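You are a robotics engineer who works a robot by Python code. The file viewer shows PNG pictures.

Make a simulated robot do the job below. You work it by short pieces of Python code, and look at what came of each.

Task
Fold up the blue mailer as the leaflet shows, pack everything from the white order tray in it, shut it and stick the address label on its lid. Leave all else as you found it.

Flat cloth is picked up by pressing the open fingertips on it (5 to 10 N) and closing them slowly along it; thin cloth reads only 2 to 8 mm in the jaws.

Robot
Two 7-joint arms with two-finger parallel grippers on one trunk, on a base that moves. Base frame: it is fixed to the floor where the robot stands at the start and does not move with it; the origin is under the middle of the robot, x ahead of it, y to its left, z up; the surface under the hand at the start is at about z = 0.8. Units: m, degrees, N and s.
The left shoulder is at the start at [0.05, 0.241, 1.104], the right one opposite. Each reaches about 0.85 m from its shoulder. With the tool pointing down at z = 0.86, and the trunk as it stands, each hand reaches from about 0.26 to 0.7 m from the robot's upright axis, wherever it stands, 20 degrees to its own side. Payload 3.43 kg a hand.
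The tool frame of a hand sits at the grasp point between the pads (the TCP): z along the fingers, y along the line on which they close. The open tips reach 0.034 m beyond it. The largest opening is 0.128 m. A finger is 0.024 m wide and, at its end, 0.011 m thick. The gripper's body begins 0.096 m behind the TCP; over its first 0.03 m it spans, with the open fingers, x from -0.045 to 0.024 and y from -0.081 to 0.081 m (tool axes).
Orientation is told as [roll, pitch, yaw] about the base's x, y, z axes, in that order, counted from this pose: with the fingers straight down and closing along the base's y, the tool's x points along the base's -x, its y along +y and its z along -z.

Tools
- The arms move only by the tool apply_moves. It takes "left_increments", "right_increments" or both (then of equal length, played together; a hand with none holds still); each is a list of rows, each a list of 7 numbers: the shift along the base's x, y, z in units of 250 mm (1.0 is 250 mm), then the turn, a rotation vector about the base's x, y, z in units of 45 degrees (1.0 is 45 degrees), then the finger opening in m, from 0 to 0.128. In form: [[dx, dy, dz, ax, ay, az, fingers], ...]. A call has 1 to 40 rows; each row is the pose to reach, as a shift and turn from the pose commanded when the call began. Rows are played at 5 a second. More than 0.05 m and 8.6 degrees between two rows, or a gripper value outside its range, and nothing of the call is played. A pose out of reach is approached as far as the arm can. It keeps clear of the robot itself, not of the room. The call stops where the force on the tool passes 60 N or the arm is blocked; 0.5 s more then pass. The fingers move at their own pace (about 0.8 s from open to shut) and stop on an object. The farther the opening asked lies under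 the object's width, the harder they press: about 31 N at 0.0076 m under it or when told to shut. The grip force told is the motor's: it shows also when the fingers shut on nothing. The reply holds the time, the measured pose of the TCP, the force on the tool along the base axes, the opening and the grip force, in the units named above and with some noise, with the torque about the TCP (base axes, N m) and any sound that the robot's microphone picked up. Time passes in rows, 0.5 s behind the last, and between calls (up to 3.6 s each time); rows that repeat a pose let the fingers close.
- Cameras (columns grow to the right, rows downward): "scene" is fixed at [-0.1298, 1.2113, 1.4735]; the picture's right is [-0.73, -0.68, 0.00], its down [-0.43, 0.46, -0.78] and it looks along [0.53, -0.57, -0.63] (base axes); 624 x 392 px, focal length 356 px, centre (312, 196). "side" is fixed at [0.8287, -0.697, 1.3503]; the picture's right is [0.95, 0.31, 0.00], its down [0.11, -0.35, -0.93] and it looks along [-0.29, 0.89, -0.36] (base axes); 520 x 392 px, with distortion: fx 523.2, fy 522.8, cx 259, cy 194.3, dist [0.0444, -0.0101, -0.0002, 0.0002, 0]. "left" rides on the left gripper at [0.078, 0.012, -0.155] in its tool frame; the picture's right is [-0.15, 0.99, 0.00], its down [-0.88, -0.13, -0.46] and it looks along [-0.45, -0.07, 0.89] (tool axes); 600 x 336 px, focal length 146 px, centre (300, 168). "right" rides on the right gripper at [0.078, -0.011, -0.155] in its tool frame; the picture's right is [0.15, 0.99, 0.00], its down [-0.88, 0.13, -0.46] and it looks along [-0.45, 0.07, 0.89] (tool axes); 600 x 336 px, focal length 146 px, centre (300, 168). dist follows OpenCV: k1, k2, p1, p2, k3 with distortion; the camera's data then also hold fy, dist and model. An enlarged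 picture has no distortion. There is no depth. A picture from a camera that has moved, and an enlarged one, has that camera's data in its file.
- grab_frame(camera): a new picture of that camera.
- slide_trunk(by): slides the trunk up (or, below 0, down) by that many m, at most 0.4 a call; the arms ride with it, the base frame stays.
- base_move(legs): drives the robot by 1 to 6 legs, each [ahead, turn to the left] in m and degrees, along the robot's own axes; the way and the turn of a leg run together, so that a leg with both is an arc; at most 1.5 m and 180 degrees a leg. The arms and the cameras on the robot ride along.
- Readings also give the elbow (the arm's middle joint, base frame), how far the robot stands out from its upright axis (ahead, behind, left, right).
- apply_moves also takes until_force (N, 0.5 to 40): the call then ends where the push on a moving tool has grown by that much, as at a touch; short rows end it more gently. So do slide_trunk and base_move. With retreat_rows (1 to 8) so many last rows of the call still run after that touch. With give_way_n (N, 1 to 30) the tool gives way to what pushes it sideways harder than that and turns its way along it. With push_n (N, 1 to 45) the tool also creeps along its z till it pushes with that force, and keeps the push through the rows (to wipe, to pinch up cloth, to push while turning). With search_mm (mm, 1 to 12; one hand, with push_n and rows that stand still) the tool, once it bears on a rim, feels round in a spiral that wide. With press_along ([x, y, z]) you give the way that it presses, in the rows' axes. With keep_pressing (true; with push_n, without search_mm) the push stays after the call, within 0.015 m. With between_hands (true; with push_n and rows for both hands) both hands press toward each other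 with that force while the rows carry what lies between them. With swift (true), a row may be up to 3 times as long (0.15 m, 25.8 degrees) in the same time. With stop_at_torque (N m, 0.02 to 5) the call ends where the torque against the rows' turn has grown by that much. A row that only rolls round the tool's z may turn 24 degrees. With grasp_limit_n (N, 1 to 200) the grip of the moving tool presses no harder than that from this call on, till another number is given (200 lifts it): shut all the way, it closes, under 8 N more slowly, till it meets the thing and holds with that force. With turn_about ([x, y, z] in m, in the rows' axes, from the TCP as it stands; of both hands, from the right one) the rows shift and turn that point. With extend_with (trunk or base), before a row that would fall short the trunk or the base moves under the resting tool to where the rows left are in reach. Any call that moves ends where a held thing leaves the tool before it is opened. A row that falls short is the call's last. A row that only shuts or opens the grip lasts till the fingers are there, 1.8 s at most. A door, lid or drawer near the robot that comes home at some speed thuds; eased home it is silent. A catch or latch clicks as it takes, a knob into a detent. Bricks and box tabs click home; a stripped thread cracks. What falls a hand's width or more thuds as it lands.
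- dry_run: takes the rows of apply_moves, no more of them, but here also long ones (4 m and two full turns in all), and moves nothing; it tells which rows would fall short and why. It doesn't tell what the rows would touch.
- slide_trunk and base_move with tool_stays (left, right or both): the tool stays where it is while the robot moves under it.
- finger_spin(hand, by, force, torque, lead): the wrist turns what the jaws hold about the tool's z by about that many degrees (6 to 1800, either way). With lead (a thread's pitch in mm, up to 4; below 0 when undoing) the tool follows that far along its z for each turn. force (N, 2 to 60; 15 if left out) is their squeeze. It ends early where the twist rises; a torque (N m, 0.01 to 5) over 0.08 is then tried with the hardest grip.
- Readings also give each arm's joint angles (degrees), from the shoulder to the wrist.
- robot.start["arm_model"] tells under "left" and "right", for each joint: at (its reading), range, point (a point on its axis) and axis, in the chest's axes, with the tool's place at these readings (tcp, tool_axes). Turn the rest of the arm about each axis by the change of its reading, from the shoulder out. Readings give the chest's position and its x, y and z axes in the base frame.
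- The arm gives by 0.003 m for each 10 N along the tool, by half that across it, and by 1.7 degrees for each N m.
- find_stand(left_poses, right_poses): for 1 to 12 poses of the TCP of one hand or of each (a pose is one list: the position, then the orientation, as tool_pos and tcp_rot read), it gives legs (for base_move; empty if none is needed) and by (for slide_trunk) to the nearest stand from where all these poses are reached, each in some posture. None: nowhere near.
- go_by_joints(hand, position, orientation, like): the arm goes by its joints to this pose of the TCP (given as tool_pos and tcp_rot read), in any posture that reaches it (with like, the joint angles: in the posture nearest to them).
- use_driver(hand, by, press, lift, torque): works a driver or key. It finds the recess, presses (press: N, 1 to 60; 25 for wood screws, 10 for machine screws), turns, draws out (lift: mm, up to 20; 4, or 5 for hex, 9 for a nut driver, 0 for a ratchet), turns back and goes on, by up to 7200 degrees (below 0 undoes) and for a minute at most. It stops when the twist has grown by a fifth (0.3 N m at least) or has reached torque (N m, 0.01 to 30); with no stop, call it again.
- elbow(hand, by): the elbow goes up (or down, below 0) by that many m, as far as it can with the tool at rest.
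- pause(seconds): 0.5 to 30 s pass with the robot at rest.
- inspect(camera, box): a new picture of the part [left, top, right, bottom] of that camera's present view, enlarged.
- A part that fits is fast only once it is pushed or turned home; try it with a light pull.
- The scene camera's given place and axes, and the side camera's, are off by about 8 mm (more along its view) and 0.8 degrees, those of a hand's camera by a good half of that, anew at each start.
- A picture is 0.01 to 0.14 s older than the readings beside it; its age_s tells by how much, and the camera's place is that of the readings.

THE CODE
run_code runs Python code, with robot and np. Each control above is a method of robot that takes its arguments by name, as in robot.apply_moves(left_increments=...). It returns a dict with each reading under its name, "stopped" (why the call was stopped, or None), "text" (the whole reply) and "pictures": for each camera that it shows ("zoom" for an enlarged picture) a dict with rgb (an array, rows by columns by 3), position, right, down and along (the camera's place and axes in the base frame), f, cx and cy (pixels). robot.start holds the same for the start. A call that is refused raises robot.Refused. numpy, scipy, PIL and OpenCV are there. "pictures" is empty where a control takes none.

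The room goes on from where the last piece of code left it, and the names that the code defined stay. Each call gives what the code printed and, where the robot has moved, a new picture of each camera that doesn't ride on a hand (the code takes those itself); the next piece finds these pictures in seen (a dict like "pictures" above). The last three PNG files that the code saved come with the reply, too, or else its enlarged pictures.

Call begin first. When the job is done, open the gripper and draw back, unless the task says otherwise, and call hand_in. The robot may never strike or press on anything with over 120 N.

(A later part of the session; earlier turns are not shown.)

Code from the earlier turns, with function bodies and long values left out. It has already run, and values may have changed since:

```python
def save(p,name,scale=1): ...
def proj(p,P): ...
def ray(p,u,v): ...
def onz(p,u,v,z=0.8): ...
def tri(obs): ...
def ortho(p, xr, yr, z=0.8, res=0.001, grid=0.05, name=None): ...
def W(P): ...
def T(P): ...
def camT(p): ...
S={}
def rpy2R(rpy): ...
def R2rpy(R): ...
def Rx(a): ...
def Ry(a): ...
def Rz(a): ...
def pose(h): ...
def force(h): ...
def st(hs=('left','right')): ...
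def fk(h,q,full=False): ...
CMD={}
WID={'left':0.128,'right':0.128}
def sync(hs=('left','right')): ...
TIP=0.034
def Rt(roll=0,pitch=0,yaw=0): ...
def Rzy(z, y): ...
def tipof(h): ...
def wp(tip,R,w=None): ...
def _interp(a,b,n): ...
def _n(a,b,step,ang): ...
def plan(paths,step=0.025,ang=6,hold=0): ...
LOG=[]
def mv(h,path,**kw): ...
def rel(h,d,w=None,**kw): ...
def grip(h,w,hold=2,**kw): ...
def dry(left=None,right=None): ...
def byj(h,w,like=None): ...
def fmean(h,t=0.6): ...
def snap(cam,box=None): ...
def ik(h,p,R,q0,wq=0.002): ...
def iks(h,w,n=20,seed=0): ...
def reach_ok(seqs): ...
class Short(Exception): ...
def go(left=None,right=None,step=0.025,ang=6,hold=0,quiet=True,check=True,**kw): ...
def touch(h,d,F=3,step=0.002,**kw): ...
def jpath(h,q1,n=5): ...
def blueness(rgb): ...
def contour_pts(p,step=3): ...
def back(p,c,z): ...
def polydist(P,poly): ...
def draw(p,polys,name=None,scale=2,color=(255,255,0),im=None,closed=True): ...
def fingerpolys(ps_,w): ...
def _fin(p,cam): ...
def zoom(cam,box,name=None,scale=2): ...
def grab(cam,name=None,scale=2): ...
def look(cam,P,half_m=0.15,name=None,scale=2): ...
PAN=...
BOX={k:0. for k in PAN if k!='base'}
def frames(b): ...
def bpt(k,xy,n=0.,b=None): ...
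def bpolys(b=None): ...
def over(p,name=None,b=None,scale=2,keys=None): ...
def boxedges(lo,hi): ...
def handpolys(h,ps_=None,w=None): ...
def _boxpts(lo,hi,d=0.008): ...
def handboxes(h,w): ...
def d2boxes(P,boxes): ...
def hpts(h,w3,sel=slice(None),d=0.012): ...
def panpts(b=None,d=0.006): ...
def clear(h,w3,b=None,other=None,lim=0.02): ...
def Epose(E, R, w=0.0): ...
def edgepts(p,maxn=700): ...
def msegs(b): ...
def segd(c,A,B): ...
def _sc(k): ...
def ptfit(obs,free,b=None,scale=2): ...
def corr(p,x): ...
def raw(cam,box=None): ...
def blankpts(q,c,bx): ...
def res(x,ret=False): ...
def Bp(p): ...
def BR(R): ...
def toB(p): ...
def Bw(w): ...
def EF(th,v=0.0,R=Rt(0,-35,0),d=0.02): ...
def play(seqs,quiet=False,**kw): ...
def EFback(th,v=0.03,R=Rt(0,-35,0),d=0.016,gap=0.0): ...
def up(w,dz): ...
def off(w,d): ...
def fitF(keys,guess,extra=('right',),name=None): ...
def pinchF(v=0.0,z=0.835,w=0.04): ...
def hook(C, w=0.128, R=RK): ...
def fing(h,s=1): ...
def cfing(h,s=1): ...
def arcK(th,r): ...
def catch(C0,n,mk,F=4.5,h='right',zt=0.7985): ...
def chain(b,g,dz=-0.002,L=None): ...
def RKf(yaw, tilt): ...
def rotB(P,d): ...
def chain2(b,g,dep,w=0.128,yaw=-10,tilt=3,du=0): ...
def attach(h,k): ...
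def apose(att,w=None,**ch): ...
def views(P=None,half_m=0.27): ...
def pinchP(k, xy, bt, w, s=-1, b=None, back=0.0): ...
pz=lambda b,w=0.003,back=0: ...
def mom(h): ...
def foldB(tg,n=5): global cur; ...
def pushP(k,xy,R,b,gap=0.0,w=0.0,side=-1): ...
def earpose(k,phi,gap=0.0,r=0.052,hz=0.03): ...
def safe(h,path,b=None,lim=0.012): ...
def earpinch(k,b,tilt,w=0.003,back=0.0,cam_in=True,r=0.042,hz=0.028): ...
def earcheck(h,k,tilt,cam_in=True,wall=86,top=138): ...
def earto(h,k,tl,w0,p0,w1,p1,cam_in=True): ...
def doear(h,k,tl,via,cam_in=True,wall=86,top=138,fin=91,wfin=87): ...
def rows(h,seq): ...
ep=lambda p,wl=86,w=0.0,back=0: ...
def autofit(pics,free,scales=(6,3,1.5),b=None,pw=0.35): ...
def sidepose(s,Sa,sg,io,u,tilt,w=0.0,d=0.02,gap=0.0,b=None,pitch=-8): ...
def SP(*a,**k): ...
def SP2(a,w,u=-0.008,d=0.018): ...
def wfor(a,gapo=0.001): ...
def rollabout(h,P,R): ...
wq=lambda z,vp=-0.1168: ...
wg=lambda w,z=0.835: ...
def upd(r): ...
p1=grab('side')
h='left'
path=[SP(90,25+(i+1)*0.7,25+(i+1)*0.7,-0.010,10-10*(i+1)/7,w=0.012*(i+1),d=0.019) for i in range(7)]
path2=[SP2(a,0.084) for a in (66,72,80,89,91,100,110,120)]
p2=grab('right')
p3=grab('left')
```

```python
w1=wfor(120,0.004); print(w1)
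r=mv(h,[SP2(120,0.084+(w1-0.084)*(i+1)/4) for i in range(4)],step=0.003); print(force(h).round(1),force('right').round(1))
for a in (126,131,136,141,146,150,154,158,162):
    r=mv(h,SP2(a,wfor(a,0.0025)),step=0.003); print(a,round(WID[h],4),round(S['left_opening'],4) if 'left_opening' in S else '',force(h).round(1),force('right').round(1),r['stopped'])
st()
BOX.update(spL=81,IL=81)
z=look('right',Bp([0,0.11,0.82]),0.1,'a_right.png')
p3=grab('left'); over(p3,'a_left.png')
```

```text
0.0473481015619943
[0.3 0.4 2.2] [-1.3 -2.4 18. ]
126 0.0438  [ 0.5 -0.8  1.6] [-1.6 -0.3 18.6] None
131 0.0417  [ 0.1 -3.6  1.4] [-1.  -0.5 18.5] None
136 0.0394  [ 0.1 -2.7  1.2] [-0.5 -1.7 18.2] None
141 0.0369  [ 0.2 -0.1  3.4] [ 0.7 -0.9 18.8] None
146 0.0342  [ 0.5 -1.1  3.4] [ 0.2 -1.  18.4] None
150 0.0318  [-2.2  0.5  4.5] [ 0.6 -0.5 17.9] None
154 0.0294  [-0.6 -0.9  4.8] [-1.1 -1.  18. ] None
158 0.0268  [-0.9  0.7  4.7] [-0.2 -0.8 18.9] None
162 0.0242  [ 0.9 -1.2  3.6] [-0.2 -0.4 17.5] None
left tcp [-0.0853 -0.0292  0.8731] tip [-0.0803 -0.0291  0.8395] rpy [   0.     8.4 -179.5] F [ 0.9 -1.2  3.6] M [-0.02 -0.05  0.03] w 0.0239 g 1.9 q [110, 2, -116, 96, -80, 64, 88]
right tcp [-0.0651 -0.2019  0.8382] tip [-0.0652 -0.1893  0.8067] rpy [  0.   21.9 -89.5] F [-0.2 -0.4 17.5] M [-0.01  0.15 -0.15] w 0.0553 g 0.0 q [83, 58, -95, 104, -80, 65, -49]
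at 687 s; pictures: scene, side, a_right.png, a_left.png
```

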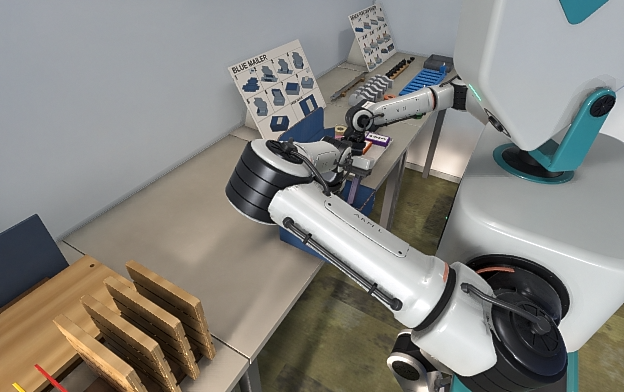

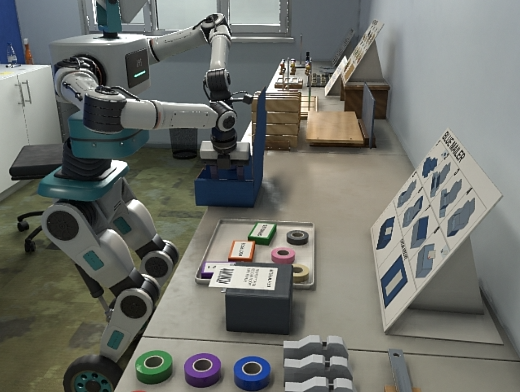

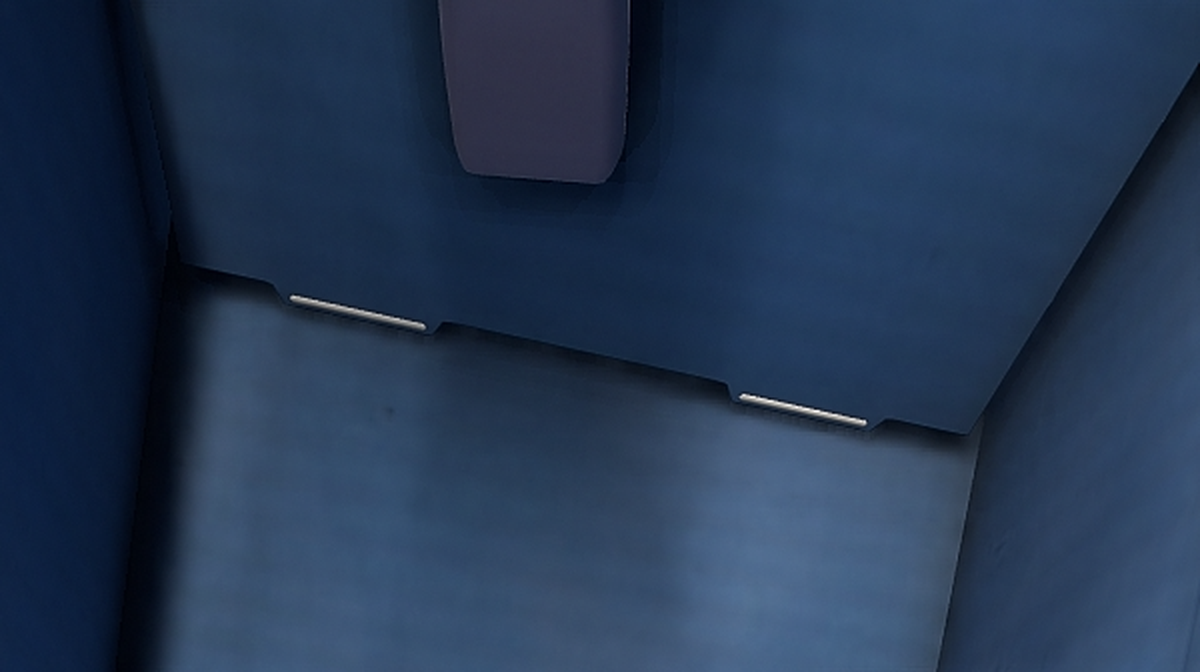

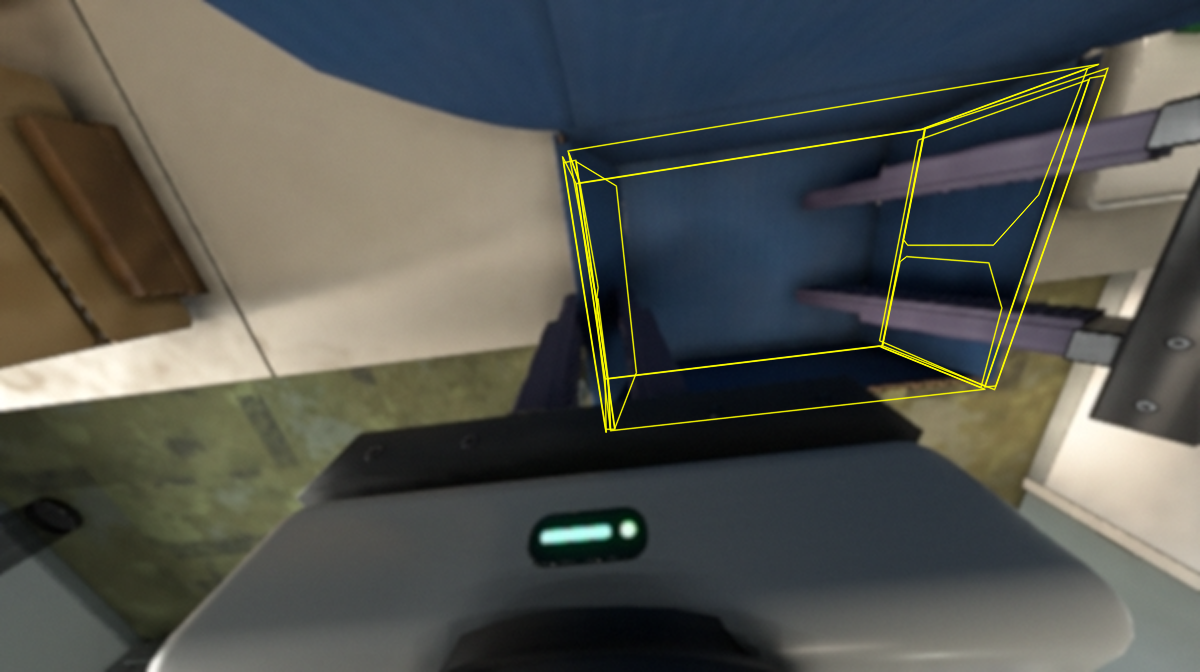

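```python
print([k for k in S.keys()])
def ow(h): 
    for k in S:
        if k.startswith(h) and ('open' in k or 'width' in k): return S[k]
for a in (165,168,171,174):
    r=mv(h,SP2(a,wfor(a,0.002)),step=0.003,hold=1); print(a,round(WID[h],4),ow(h),force(h).round(1),force('right').round(1),r['stopped'])
st()
z=look('right',Bp([0,0.11,0.82]),0.1,'a_right.png')
```

```text
['stopped', 'clock', 'left_tool_pos', 'left_tcp_rot', 'left_force', 'left_wrist_torque', 'left_width', 'left_finger_force', 'left_joint angles', 'left_elbow', 'right_tool_pos', 'right_tcp_rot', 'right_force', 'right_wrist_torque', 'right_width', 'right_finger_force', 'right_joint angles', 'right_elbow', 'trunk travel left (down, up)', 'robot x, y, heading', 'stands out', 'chest position', 'chest axes', 'arm_model', "right joints allow a turn about the tool's z of", 'left_mean force', 'right_mean force', 'stopped in row 22 (right hand)', 'stopped in row 17 (right hand)', 'right hand out of reach, approached as far as the arm can', "left joints allow a turn about the tool's z of", 'stopped in row 12 (right hand)', 'stopped in row 8 (right hand)', 'stopped in row 9 (left hand)', 'stopped in row 13 (right hand)', 'stopped in row 9 (right hand)', 'stopped in row 8 (left hand)']
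165 0.0217 0.0221 [-1.3 -0.7  4.8] [-0.7 -1.1 17.8] None
168 0.0196 0.0217 [ 0.9 -1.8  8.2] [-0.6 -1.8 17.7] None
171 0.0175 0.0211 [ 0.8 -2.9  6.7] [ 0.1 -0.6 17.3] None
174 0.0153 0.021 [-0.7 -3.2  8.4] [-0.1 -0.4 16.7] None
left tcp [-0.0867 -0.0273  0.8728] tip [-0.0816 -0.0278  0.8392] rpy [   0.8    8.5 -179.4] F [-0.7 -3.2  8.4] M [-0.38 -0.06  0.06] w 0.021 g 17.7 q [110, 3, -116, 96, -81, 63, 89]
right tcp [-0.0651 -0.2019  0.8382] tip [-0.0652 -0.1893  0.8067] rpy [  0.   21.9 -89.5] F [-0.1 -0.4 16.7] M [ 0.02  0.15 -0.11] w 0.0553 g 0.0 q [83, 58, -95, 104, -80, 65, -49]
at 689 s; pictures: scene, side, a_right.png
```

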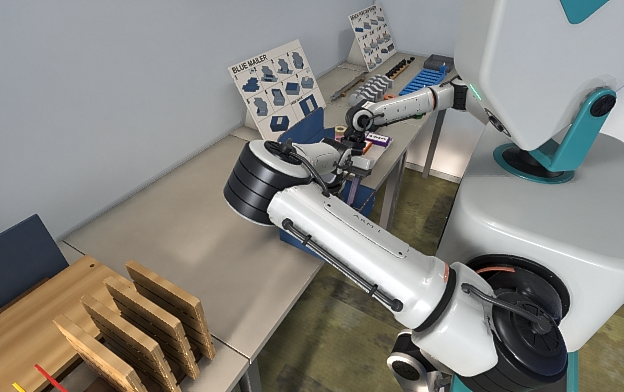

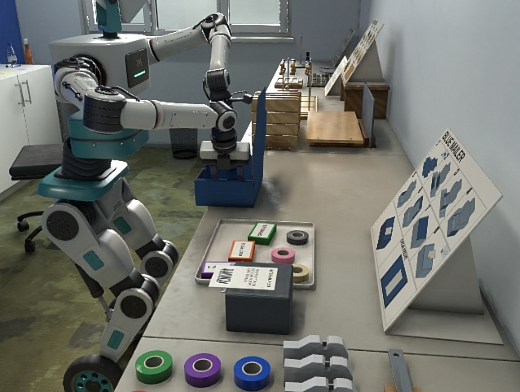

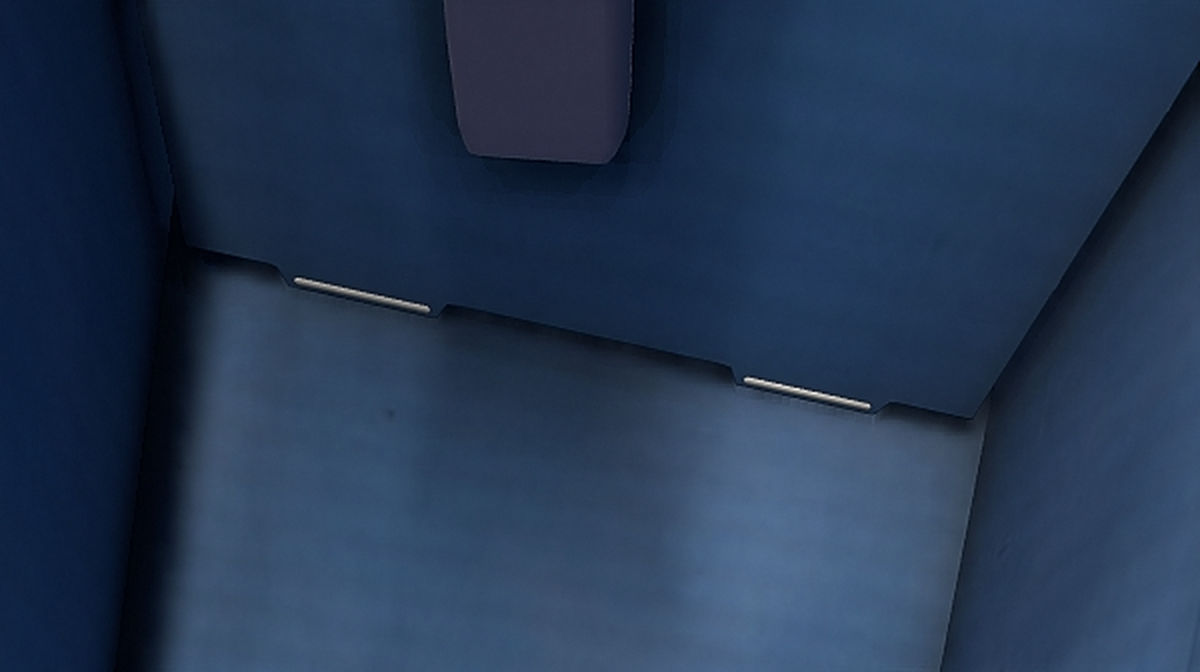

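```python
w_=SP2(180,wfor(180,0.0015)); print(toB(w_[0]+TIP*w_[1][:,2]).round(4),w_[2], toB(CMD[h][0]+TIP*CMD[h][1][:,2]).round(4))
r=mv(h,(w_[0],w_[1],0.003),step=0.002,hold=3); print(ow(h),fmean(h,0.6).round(1),mom(h).round(2))
for i in range(5):
    if fmean(h,0.5)[2]<1.0: break
    rel(h,[0,0,0.0012]); print('lift',i,ow(h),force(h).round(1),mom(h).round(2))
st()
z=look('right',Bp([0,0.11,0.82]),0.1,'a_right.png')
```

```text
[-0.008   0.1162  0.8337] 0.010536000000000018 [-0.008   0.1143  0.8344]
Traceback (most recent call last):
  File "code93", line 3, in <module>
    r=mv(h,(w_[0],w_[1],0.003),step=0.002,hold=3); print(ow(h),fmean(h,0.6).round(1),mom(h).round(2))
                                                               ^^^^^^^^^^^^^^^^^^
AttributeError: 'tuple' object has no attribute 'round'. Did you mean: 'count'?
at 690 s; pictures: scene, side
```

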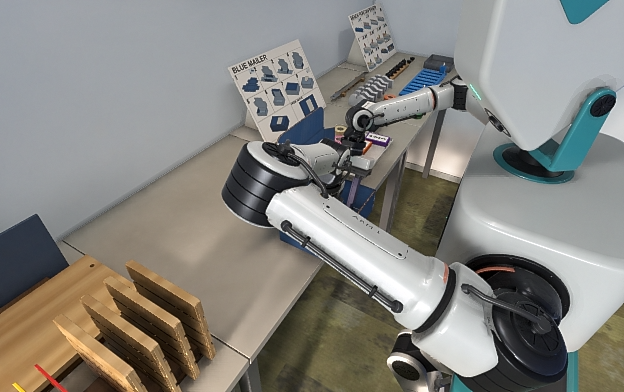

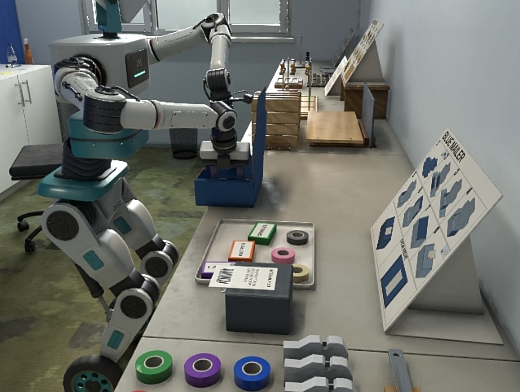

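```python
print(ow(h),fmean(h,0.6))
for i in range(5):
    if fmean(h,0.5)[0][2]<1.0: break
    rel(h,[0,0,0.0012]); print('lift',i,ow(h),force(h).round(1),mom(h).round(2))
st()
z=look('right',Bp([0,0.11,0.82]),0.1,'a_right.png')
```

```text
0.0192 (array([-0.08073827, -0.02631561,  0.83819858]), array([ 1.08219947, -4.01607325,  8.5       ]))
left tcp [-0.0859 -0.0257  0.8718] tip [-0.0807 -0.0263  0.8382] rpy [   1.2    8.7 -179.3] F [ 0.6 -3.9  7.8] M [-0.59 -0.08  0.  ] w 0.0192 g 26.1 q [110, 4, -116, 97, -81, 63, 89]
right tcp [-0.0651 -0.2019  0.8382] tip [-0.0652 -0.1892  0.8067] rpy [ -0.   22.  -89.5] F [ 0.2 -1.3 17.8] M [-0.01  0.16 -0.16] w 0.0553 g 0.1 q [83, 58, -95, 104, -80, 65, -49]
at 691 s; pictures: scene, side, a_right.png
```

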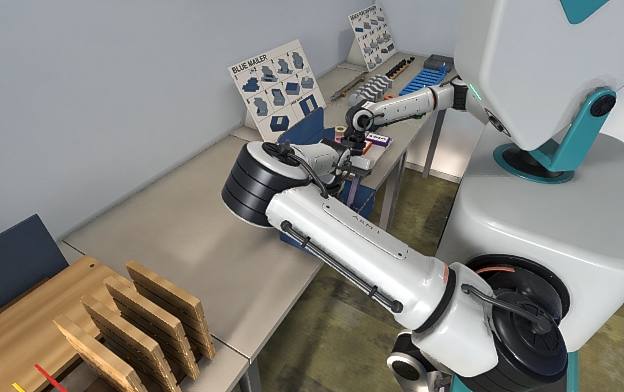

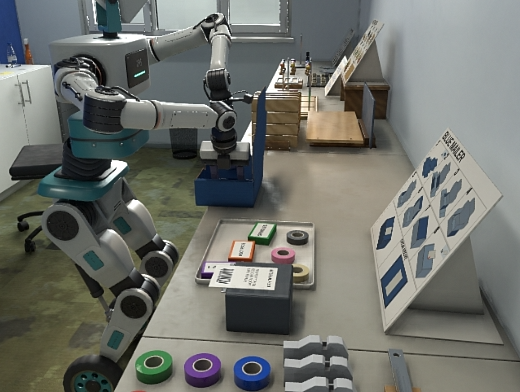

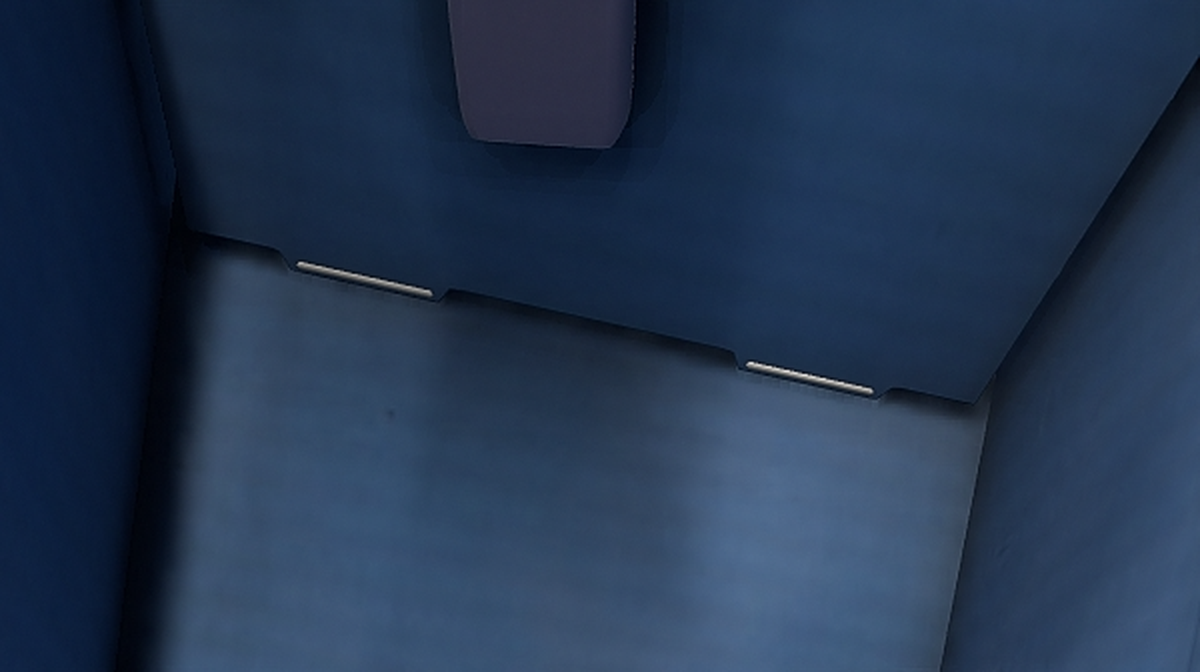

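```python
for i in range(5):
    if fmean(h,0.5)[1][2]<1.0: break
    rel(h,[0,0,0.0012]); print('lift',i,ow(h),force(h).round(1),mom(h).round(2))
nroll=0
for i in range(3):
    mv(h,rollabout(h,Bp([-0.008,0.118,0.84]),Rx(-2.5)),hold=2); nroll+=1; print('roll',i,ow(h),force(h).round(1),mom(h).round(2),force('right').round(1))
st()
z=look('right',Bp([0,0.11,0.82]),0.1,'a_right.png')
```

```text
lift 0 0.0192 [ 0.4 -5.  10.4] [-0.59 -0.03 -0.06]
lift 1 0.0191 [ 2.6 -5.6  2.8] [-0.65 -0.15  0.02]
lift 2 0.019 [ 0.7 -5.7  1.8] [-0.64 -0.19  0.02]
lift 3 0.019 [ 0.4 -4.  -1.1] [-0.65 -0.16  0.  ]
roll 0 0.0161 [ 0.9 -3.7  1.7] [-0.2  -0.11  0.01] [-1.1 -1.5 18.3]
roll 1 0.0132 [ 0.8 -1.4  3.9] [-0.14 -0.05 -0.15] [-0.4 -0.2 18.6]
roll 2 0.0126 [-0.  -3.4  2.9] [ 0.36 -0.25 -0.22] [-0.1  0.2 17.8]
left tcp [-0.0859 -0.0192  0.8732] tip [-0.0809 -0.0231  0.8398] rpy [   6.7    8.5 -179.2] F [-0.  -3.4  2.9] M [ 0.36 -0.25 -0.22] w 0.0126 g 25.3 q [109, 10, -116, 102, -83, 58, 89]
right tcp [-0.0651 -0.2017  0.8382] tip [-0.0652 -0.189   0.8067] rpy [ -0.   22.  -89.5] F [-0.1  0.2 17.8] M [-0.04  0.13 -0.1 ] w 0.0553 g 0.1 q [83, 58, -95, 104, -80, 65, -49]
at 698 s; pictures: scene, side, a_right.png
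```

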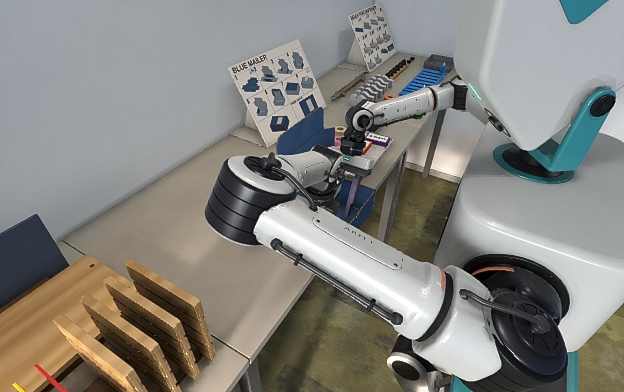

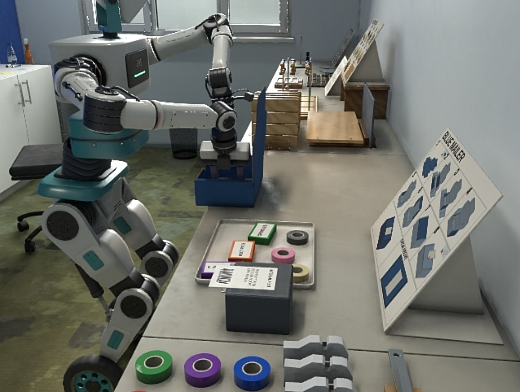

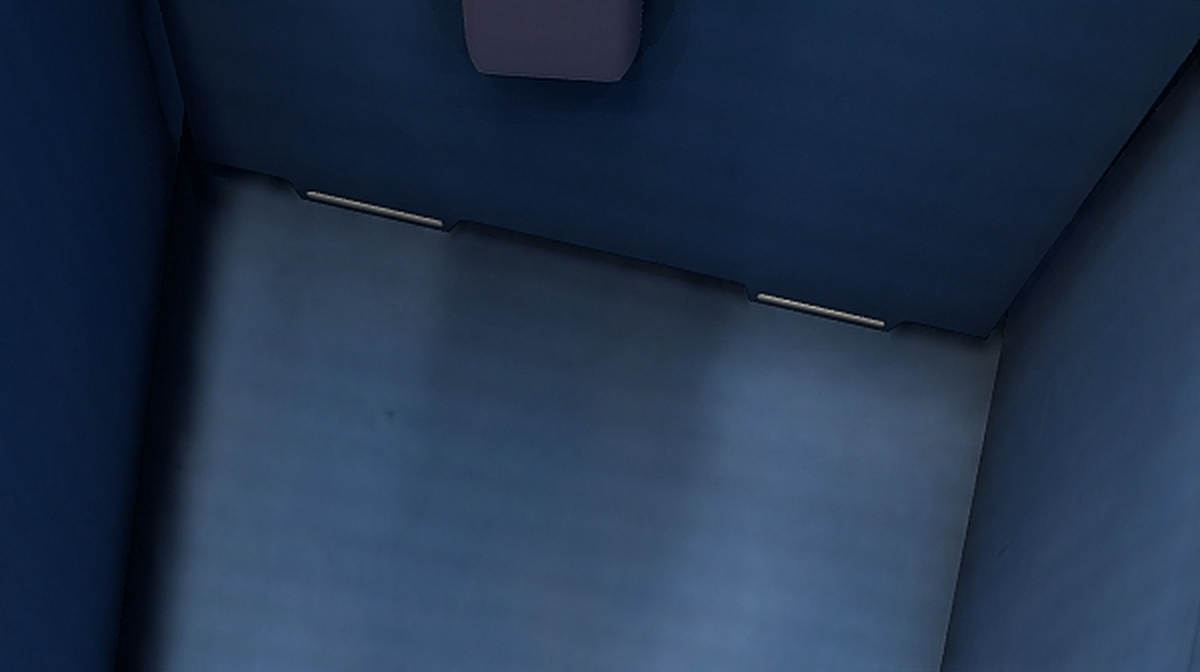

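```python
for i in range(3):
    r=mv(h,rollabout(h,Bp([-0.008,0.118,0.86]),Rx(2.5)),hold=2); print('roll back',i,ow(h),force(h).round(1),mom(h).round(2),force('right').round(1))
st()
z=look('right',Bp([0,0.11,0.82]),0.1,'a_right.png')
```

```text
roll back 0 0.0123 [ 0.3 -0.9  3.6] [-0.13 -0.2  -0.23] [ 0.3 -1.1 17.5]
roll back 1 0.0122 [ 0.8 -2.   3.3] [-0.18 -0.2  -0.06] [-0.4 -0.4 18.7]
roll back 2 0.0122 [ 0.9 -4.5  4.8] [-0.4   0.06 -0.16] [-0.9 -1.  18.5]
left tcp [-0.086  -0.0208  0.8746] tip [-0.081  -0.0216  0.841 ] rpy [   1.3    8.4 -179.8] F [ 0.9 -4.5  4.8] M [-0.4   0.06 -0.16] w 0.0122 g 24.1 q [110, 5, -116, 98, -81, 63, 88]
right tcp [-0.0651 -0.2017  0.8382] tip [-0.0653 -0.189   0.8067] rpy [  0.   22.  -89.4] F [-0.9 -1.  18.5] M [ 0.03  0.13 -0.09] w 0.0553 g 0.1 q [83, 58, -95, 104, -80, 65, -49]
at 700 s; pictures: scene, side, a_right.png
```

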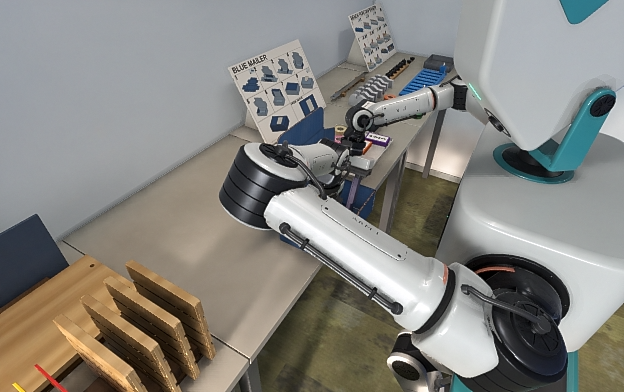

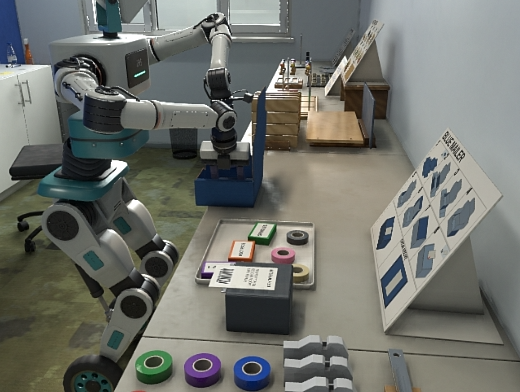

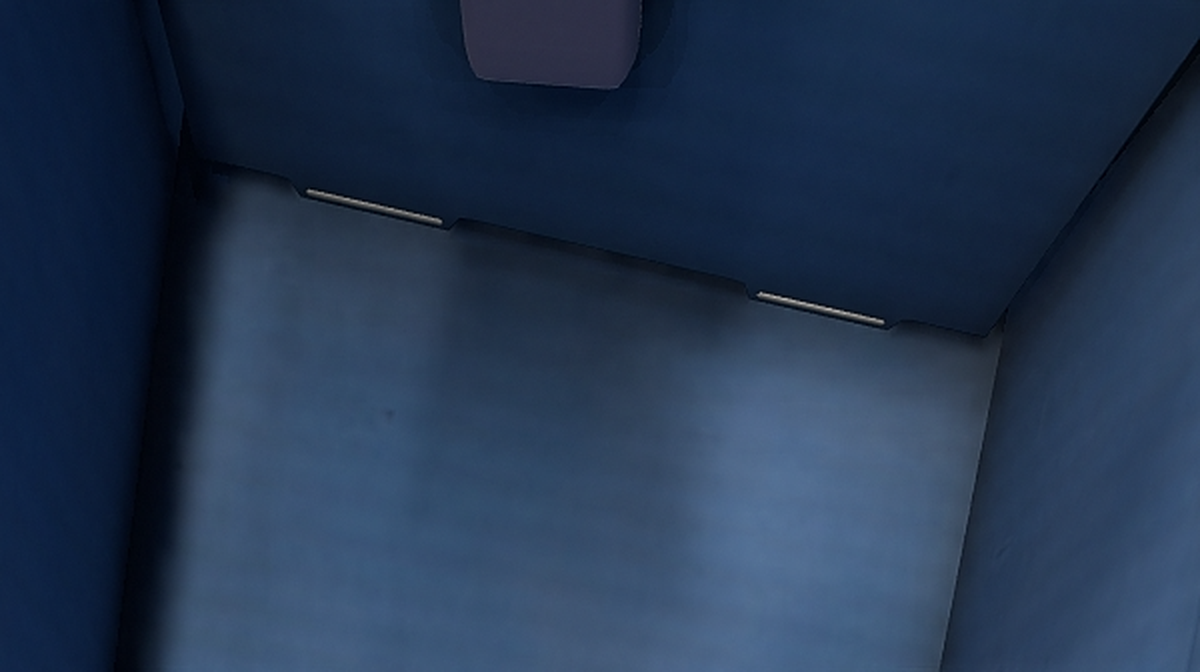

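```python
def unload(h,lim=0.5,n=5):
    for i in range(n):
        f=fmean(h,0.5)[1]
        if f[2]<lim: break
        rel(h,[0,0,0.001]); print('lift',i,ow(h),force(h).round(1),mom(h).round(2))
unload(h)
for i in range(2):
    mv(h,rollabout(h,Bp([-0.008,0.118,0.84]),Rx(-2.5)),hold=2); print('roll',i,ow(h),force(h).round(1),mom(h).round(2),force('right').round(1))
unload(h)
st()
z=look('right',Bp([0,0.11,0.82]),0.1,'a_right.png')
```

```text
lift 0 0.0122 [ 1.  -4.4  1.5] [-0.38 -0.01 -0.22]
lift 1 0.0121 [ 1.4 -4.5  0. ] [-0.42  0.02 -0.2 ]
lift 2 0.0116 [ 1.4 -5.5 -2.1] [-0.39 -0.11 -0.19]
roll 0 0.0102 [ 0.5 -5.2  0.1] [ 0.06 -0.11 -0.2 ] [-1.3  0.5 19. ]
roll 1 0.0102 [ 2.6 -6.7 -0.6] [ 0.71  0.03 -0.16] [-1.1  1.9 18.2]
left tcp [-0.0868 -0.0181  0.8746] tip [-0.0819 -0.0205  0.841 ] rpy [   4.1    8.3 -179.6] F [ 1.9 -6.4 -1. ] M [ 0.74  0.03 -0.14] w 0.0102 g 31.0 q [110, 8, -116, 100, -82, 61, 88]
right tcp [-0.0655 -0.2011  0.8391] tip [-0.0656 -0.1884  0.8076] rpy [  0.1  22.  -89.2] F [-1.5  0.8 19.4] M [ 0.09  0.11 -0.05] w 0.0553 g 0.0 q [83, 58, -95, 104, -79, 65, -49]
at 705 s; pictures: scene, side, a_right.png
```

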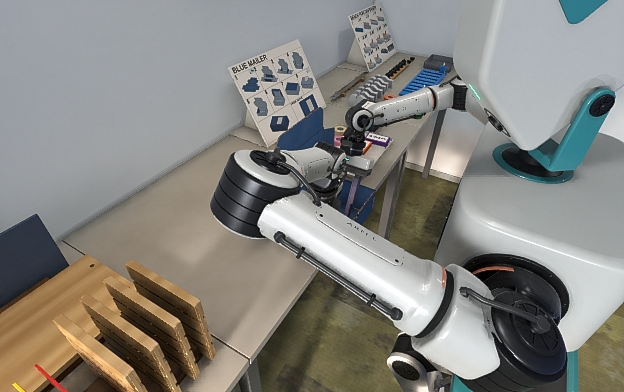

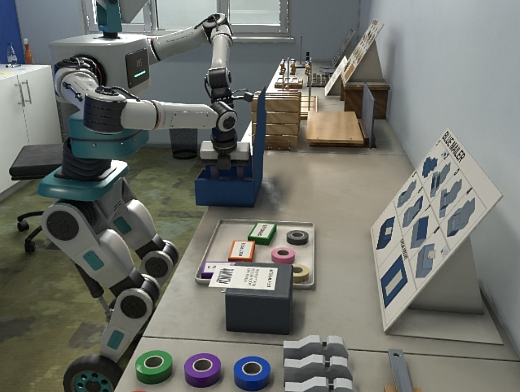

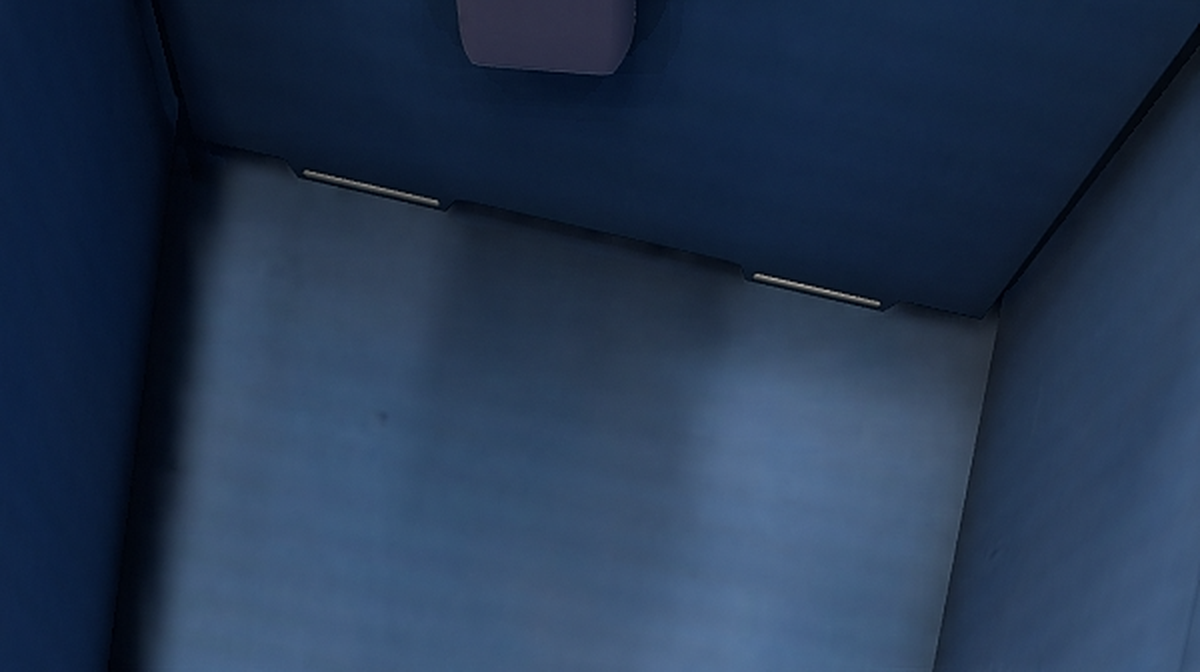

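```python
for i in range(2):
    r=mv(h,rollabout(h,Bp([-0.008,0.118,0.86]),Rx(2.5)),hold=2); print('roll back',i,ow(h),force(h).round(1),mom(h).round(2),force('right').round(1))
st()
z=look('right',Bp([0,0.11,0.82]),0.1,'a_right.png')
print([l for l in LOG[-40:] if 'sound' in str(l).lower() or 'click' in str(l).lower()][-3:])
```

```text
roll back 0 0.0094 [ 0.2 -4.  -0.1] [ 0.21  0.02 -0.19] [-0.9  1.1 17.6]
roll back 1 0.0088 [-0.3 -4.9 -0.9] [-0.01 -0.26 -0.2 ] [ 0.   1.6 18.3]
left tcp [-0.087  -0.0213  0.8741] tip [-0.082  -0.0214  0.8405] rpy [1.000e-01 8.500e+00 1.799e+02] F [-0.3 -4.9 -0.9] M [-0.01 -0.26 -0.2 ] w 0.0088 g 19.3 q [110, 4, -116, 97, -81, 64, 88]
right tcp [-0.0655 -0.2011  0.8391] tip [-0.0656 -0.1884  0.8076] rpy [  0.1  22.  -89.2] F [ 0.   1.6 18.3] M [0.07 0.16 0.02] w 0.0553 g 0.1 q [83, 58, -95, 104, -79, 65, -49]
[]
at 707 s; pictures: scene, side, a_right.png
```

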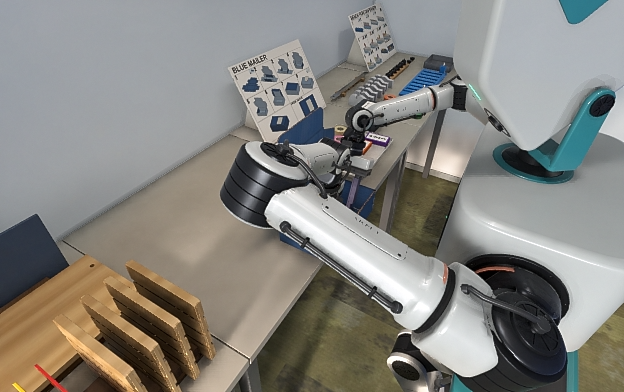

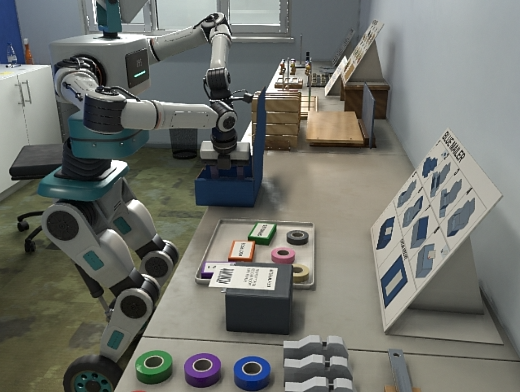

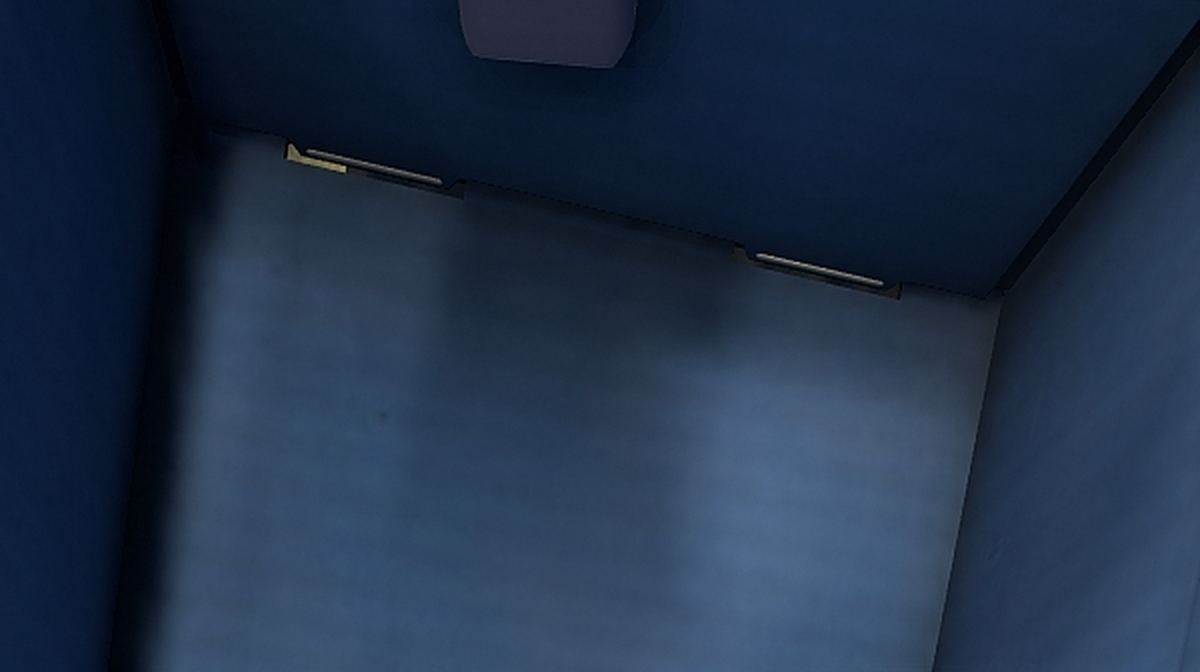

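```python
rel(h,[0,-0.001,-0.002],hold=1); print(ow(h),force(h).round(1))
rel(h,[0,0,-0.003],hold=1); print(ow(h),force(h).round(1))
z=look('right',Bp([0,0.11,0.82]),0.1,'a_right0.png')
rel(h,[0,0,0.002],hold=1); print(ow(h),force(h).round(1))
for w_ in (0.009,0.013,0.018,0.028):
    grip(h,w_); print(w_,ow(h),force(h).round(1))
st()
z=look('right',Bp([0,0.11,0.82]),0.1,'a_right.png')
```

```text
0.0088 [-1.5 -2.6  4.7]
0.0088 [-0.2 -1.   9.8]
0.0088 [-1.3 -1.9  4.7]
0.009 0.0089 [ 2.4 -0.3 -2.9]
0.013 0.0126 [ 0.7  0.6 -0.5]
0.018 0.0178 [-0.6 -0.5 -0.1]
0.028 0.0278 [-0.1  0.  -0.9]
left tcp [-0.0863 -0.0204  0.8747] tip [-0.0815 -0.0204  0.841 ] rpy [  0.    8.1 179.7] F [-0.1  0.  -0.9] M [-0.01  0.    0.02] w 0.0278 g 0.1 q [110, 4, -116, 97, -80, 64, 87]
right tcp [-0.0653 -0.2016  0.8385] tip [-0.0654 -0.1888  0.807 ] rpy [  0.1  22.1 -89.2] F [ 0.   0.5 17.8] M [ 0.06  0.12 -0.01] w 0.0553 g 0.0 q [83, 58, -95, 104, -80, 65, -49]
at 714 s; pictures: scene, side, a_right0.png, a_right.png
```

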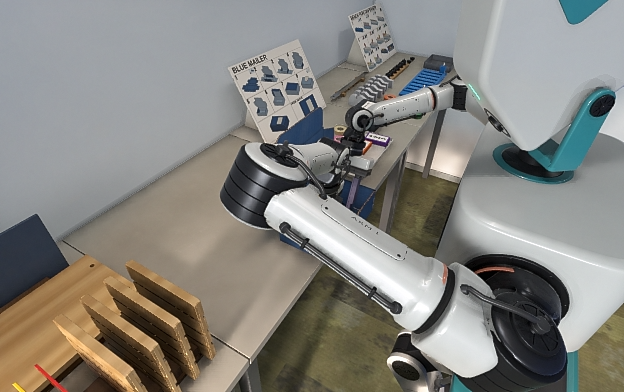

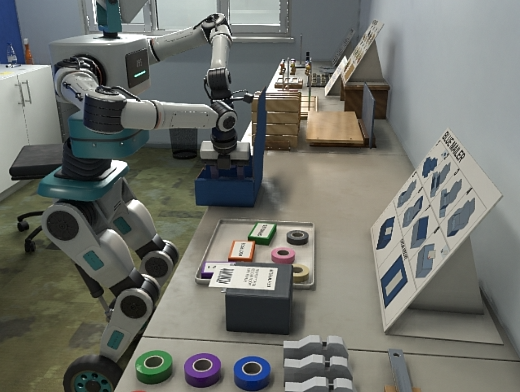

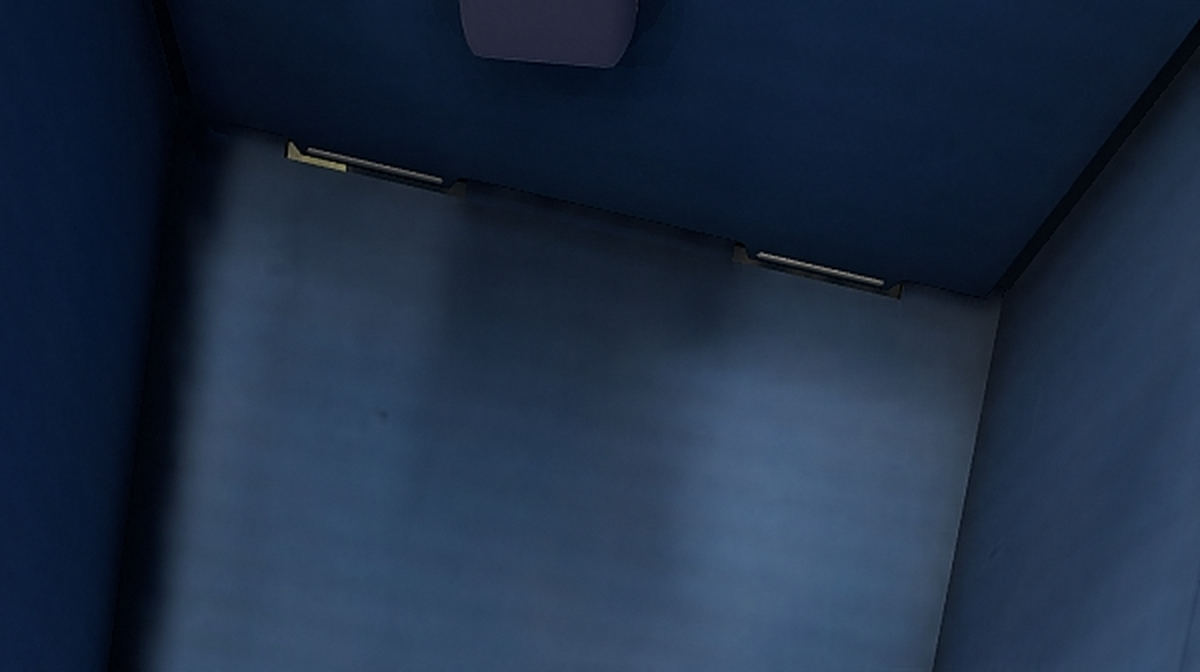

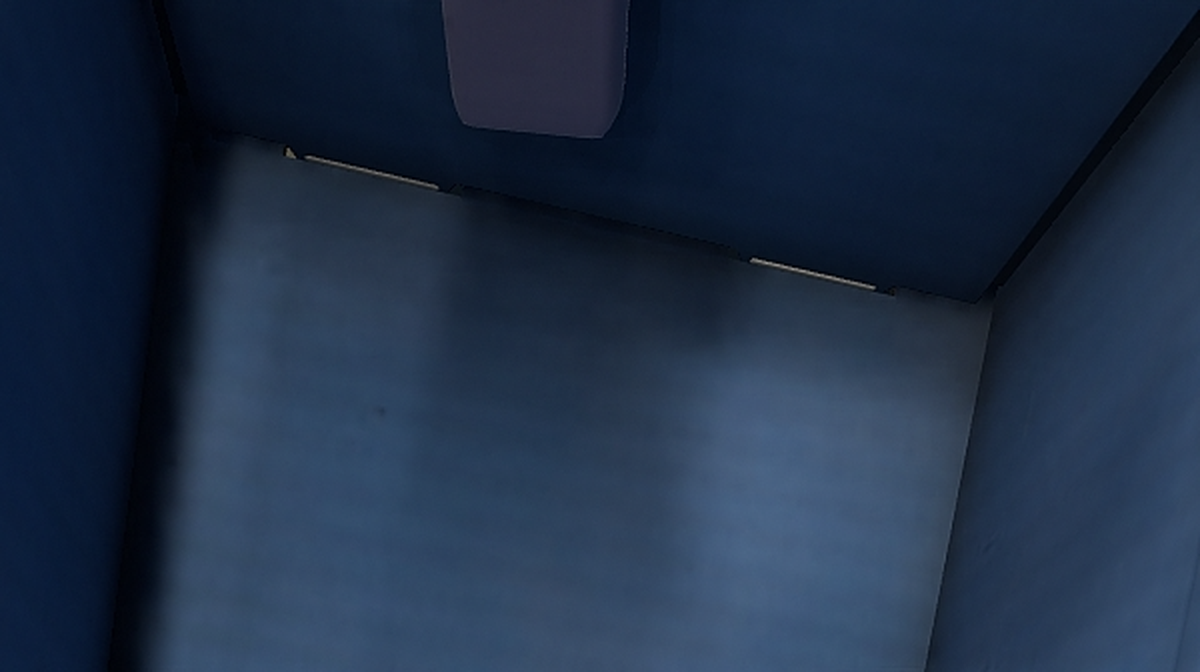

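```python
BOX.update(SL=90,spL=90,IL=90,v=-0.1375)
print(type(LOG),len(LOG)); 
txt=[str(l) for l in LOG]
print([t[:200] for t in txt if any(k in t.lower() for k in('click','thud','heard','sound','microphone'))][:5])
print(txt[-1][:1500])
p,R=CMD['right']
pth=[(p+np.array([0,0,0.02]),R,None),(p+np.array([0,-0.01,0.125]),R,None),(p+np.array([-0.03,-0.10,0.16]),R,None)]
safe('right',pth)
```

```text
<class 'list'> 347
[]
clock: 713.8
left_tool_pos: [0.2699, 0.765, 0.8747]
left_tcp_rot: [0.0, 8.1, -168.2]
left_force: [-0.1, 0.0, -0.9]
left_mean force: [-0.02, -0.18, -0.02]
left_wrist_torque: [-0.01, 0.0, 0.02]
left_width: 0.0278
left_finger_force: 0.1
left_joint angles: [109.6, 4.3, -115.7, 96.9, -80.4, 64.3, 87.4]
left_elbow: [0.1341, 1.0144, 1.228]
right_tool_pos: [0.3284, 0.5922, 0.8385]
right_tcp_rot: [0.1, 22.1, -77.1]
right_force: [-0.1, 0.5, 17.8]
right_mean force: [-0.48, 0.84, 18.02]
right_wrist_torque: [0.03, 0.13, -0.01]
right_width: 0.0553
right_finger_force: 0.0
right_joint angles: [83.0, 58.2, -94.8, 103.9, -79.5, 65.3, -49.4]
right_elbow: [0.1753, 0.2652, 1.1066]
left joints allow a turn about the tool's z of: [260.0, -100.0]
trunk travel left (down, up): [-0.303, 0.098]
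robot x, y, heading: [-0.1529, 0.6991, 12.2]
stands out: [0.511, 0.28, 0.306, 0.558]
chest position: [-0.1517, 0.6998, 1.1329]
chest axes: [[0.9774, 0.2114, 0.0013], [-0.2114, 0.9774, -0.0007], [-0.0015, 0.0004, 1.0]]
min clearance {'table': 4, 'base.f': 2, 'lid.BODY': 11, 'DR.BODY': 10}
at 714 s; pictures: none, as the robot has not moved
```

```python
pth=[(p+np.array([0,0,0.02]),R,None),(p+np.array([-0.01,-0.01,0.125]),R,None),(p+np.array([-0.05,-0.14,0.18]),R,None)]
mv('right',pth[0],step=0.005); mv('right',pth[1:],step=0.02)
grip('left',0.0,hold=3); print(ow('left'),force('left'))
p0,R0=pose('left'); 
r=rel('left',[0,0,0.001]); print(force('left'))
r=rel('left',[0.088,0,0],step=0.008); print(force('left'))
p1,R1=pose('left'); print(p1-p0)
BOX['u']+=p1[0]-p0[0]; BOX['v']+=p1[1]-p0[1]
st()
V=views(); over(V[0],'a_side.png'); over(V[1],'a_scene.png')
p2=grab('right'); over(p2,'a_right.png')
```

```text
0.0082 [0.30036593 0.44696791 0.        ]
  !! left off by 0.0014, 179.8 deg
[-0.63562461 -0.57963898  1.3       ]
[-1.02673791 -0.49579156  1.2       ]
[0.08888246 0.0024224  0.0004    ]
left tcp [ 0.002  -0.0187  0.8738] tip [ 0.0022 -0.0188  0.8398] rpy [ 1.000e-01  8.600e+00 -1.797e+02] F [-1.  -0.5  1.2] M [-0.   -0.19 -0.03] w 0.0082 g 31.5 q [104, 2, -115, 76, -78, 68, 71]
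right tcp [-0.1178 -0.3422  1.008 ] tip [-0.118  -0.3344  0.9749] rpy [ -0.1  21.5 -89.3] F [-0.2 -0.2 -0.7] M [ 0.01 -0.   -0.03] w 0.0555 g 0.0 q [97, 79, -80, 104, -65, 96, -61]
at 723 s; pictures: scene, side, a_side.png, a_scene.png, a_right.png
```

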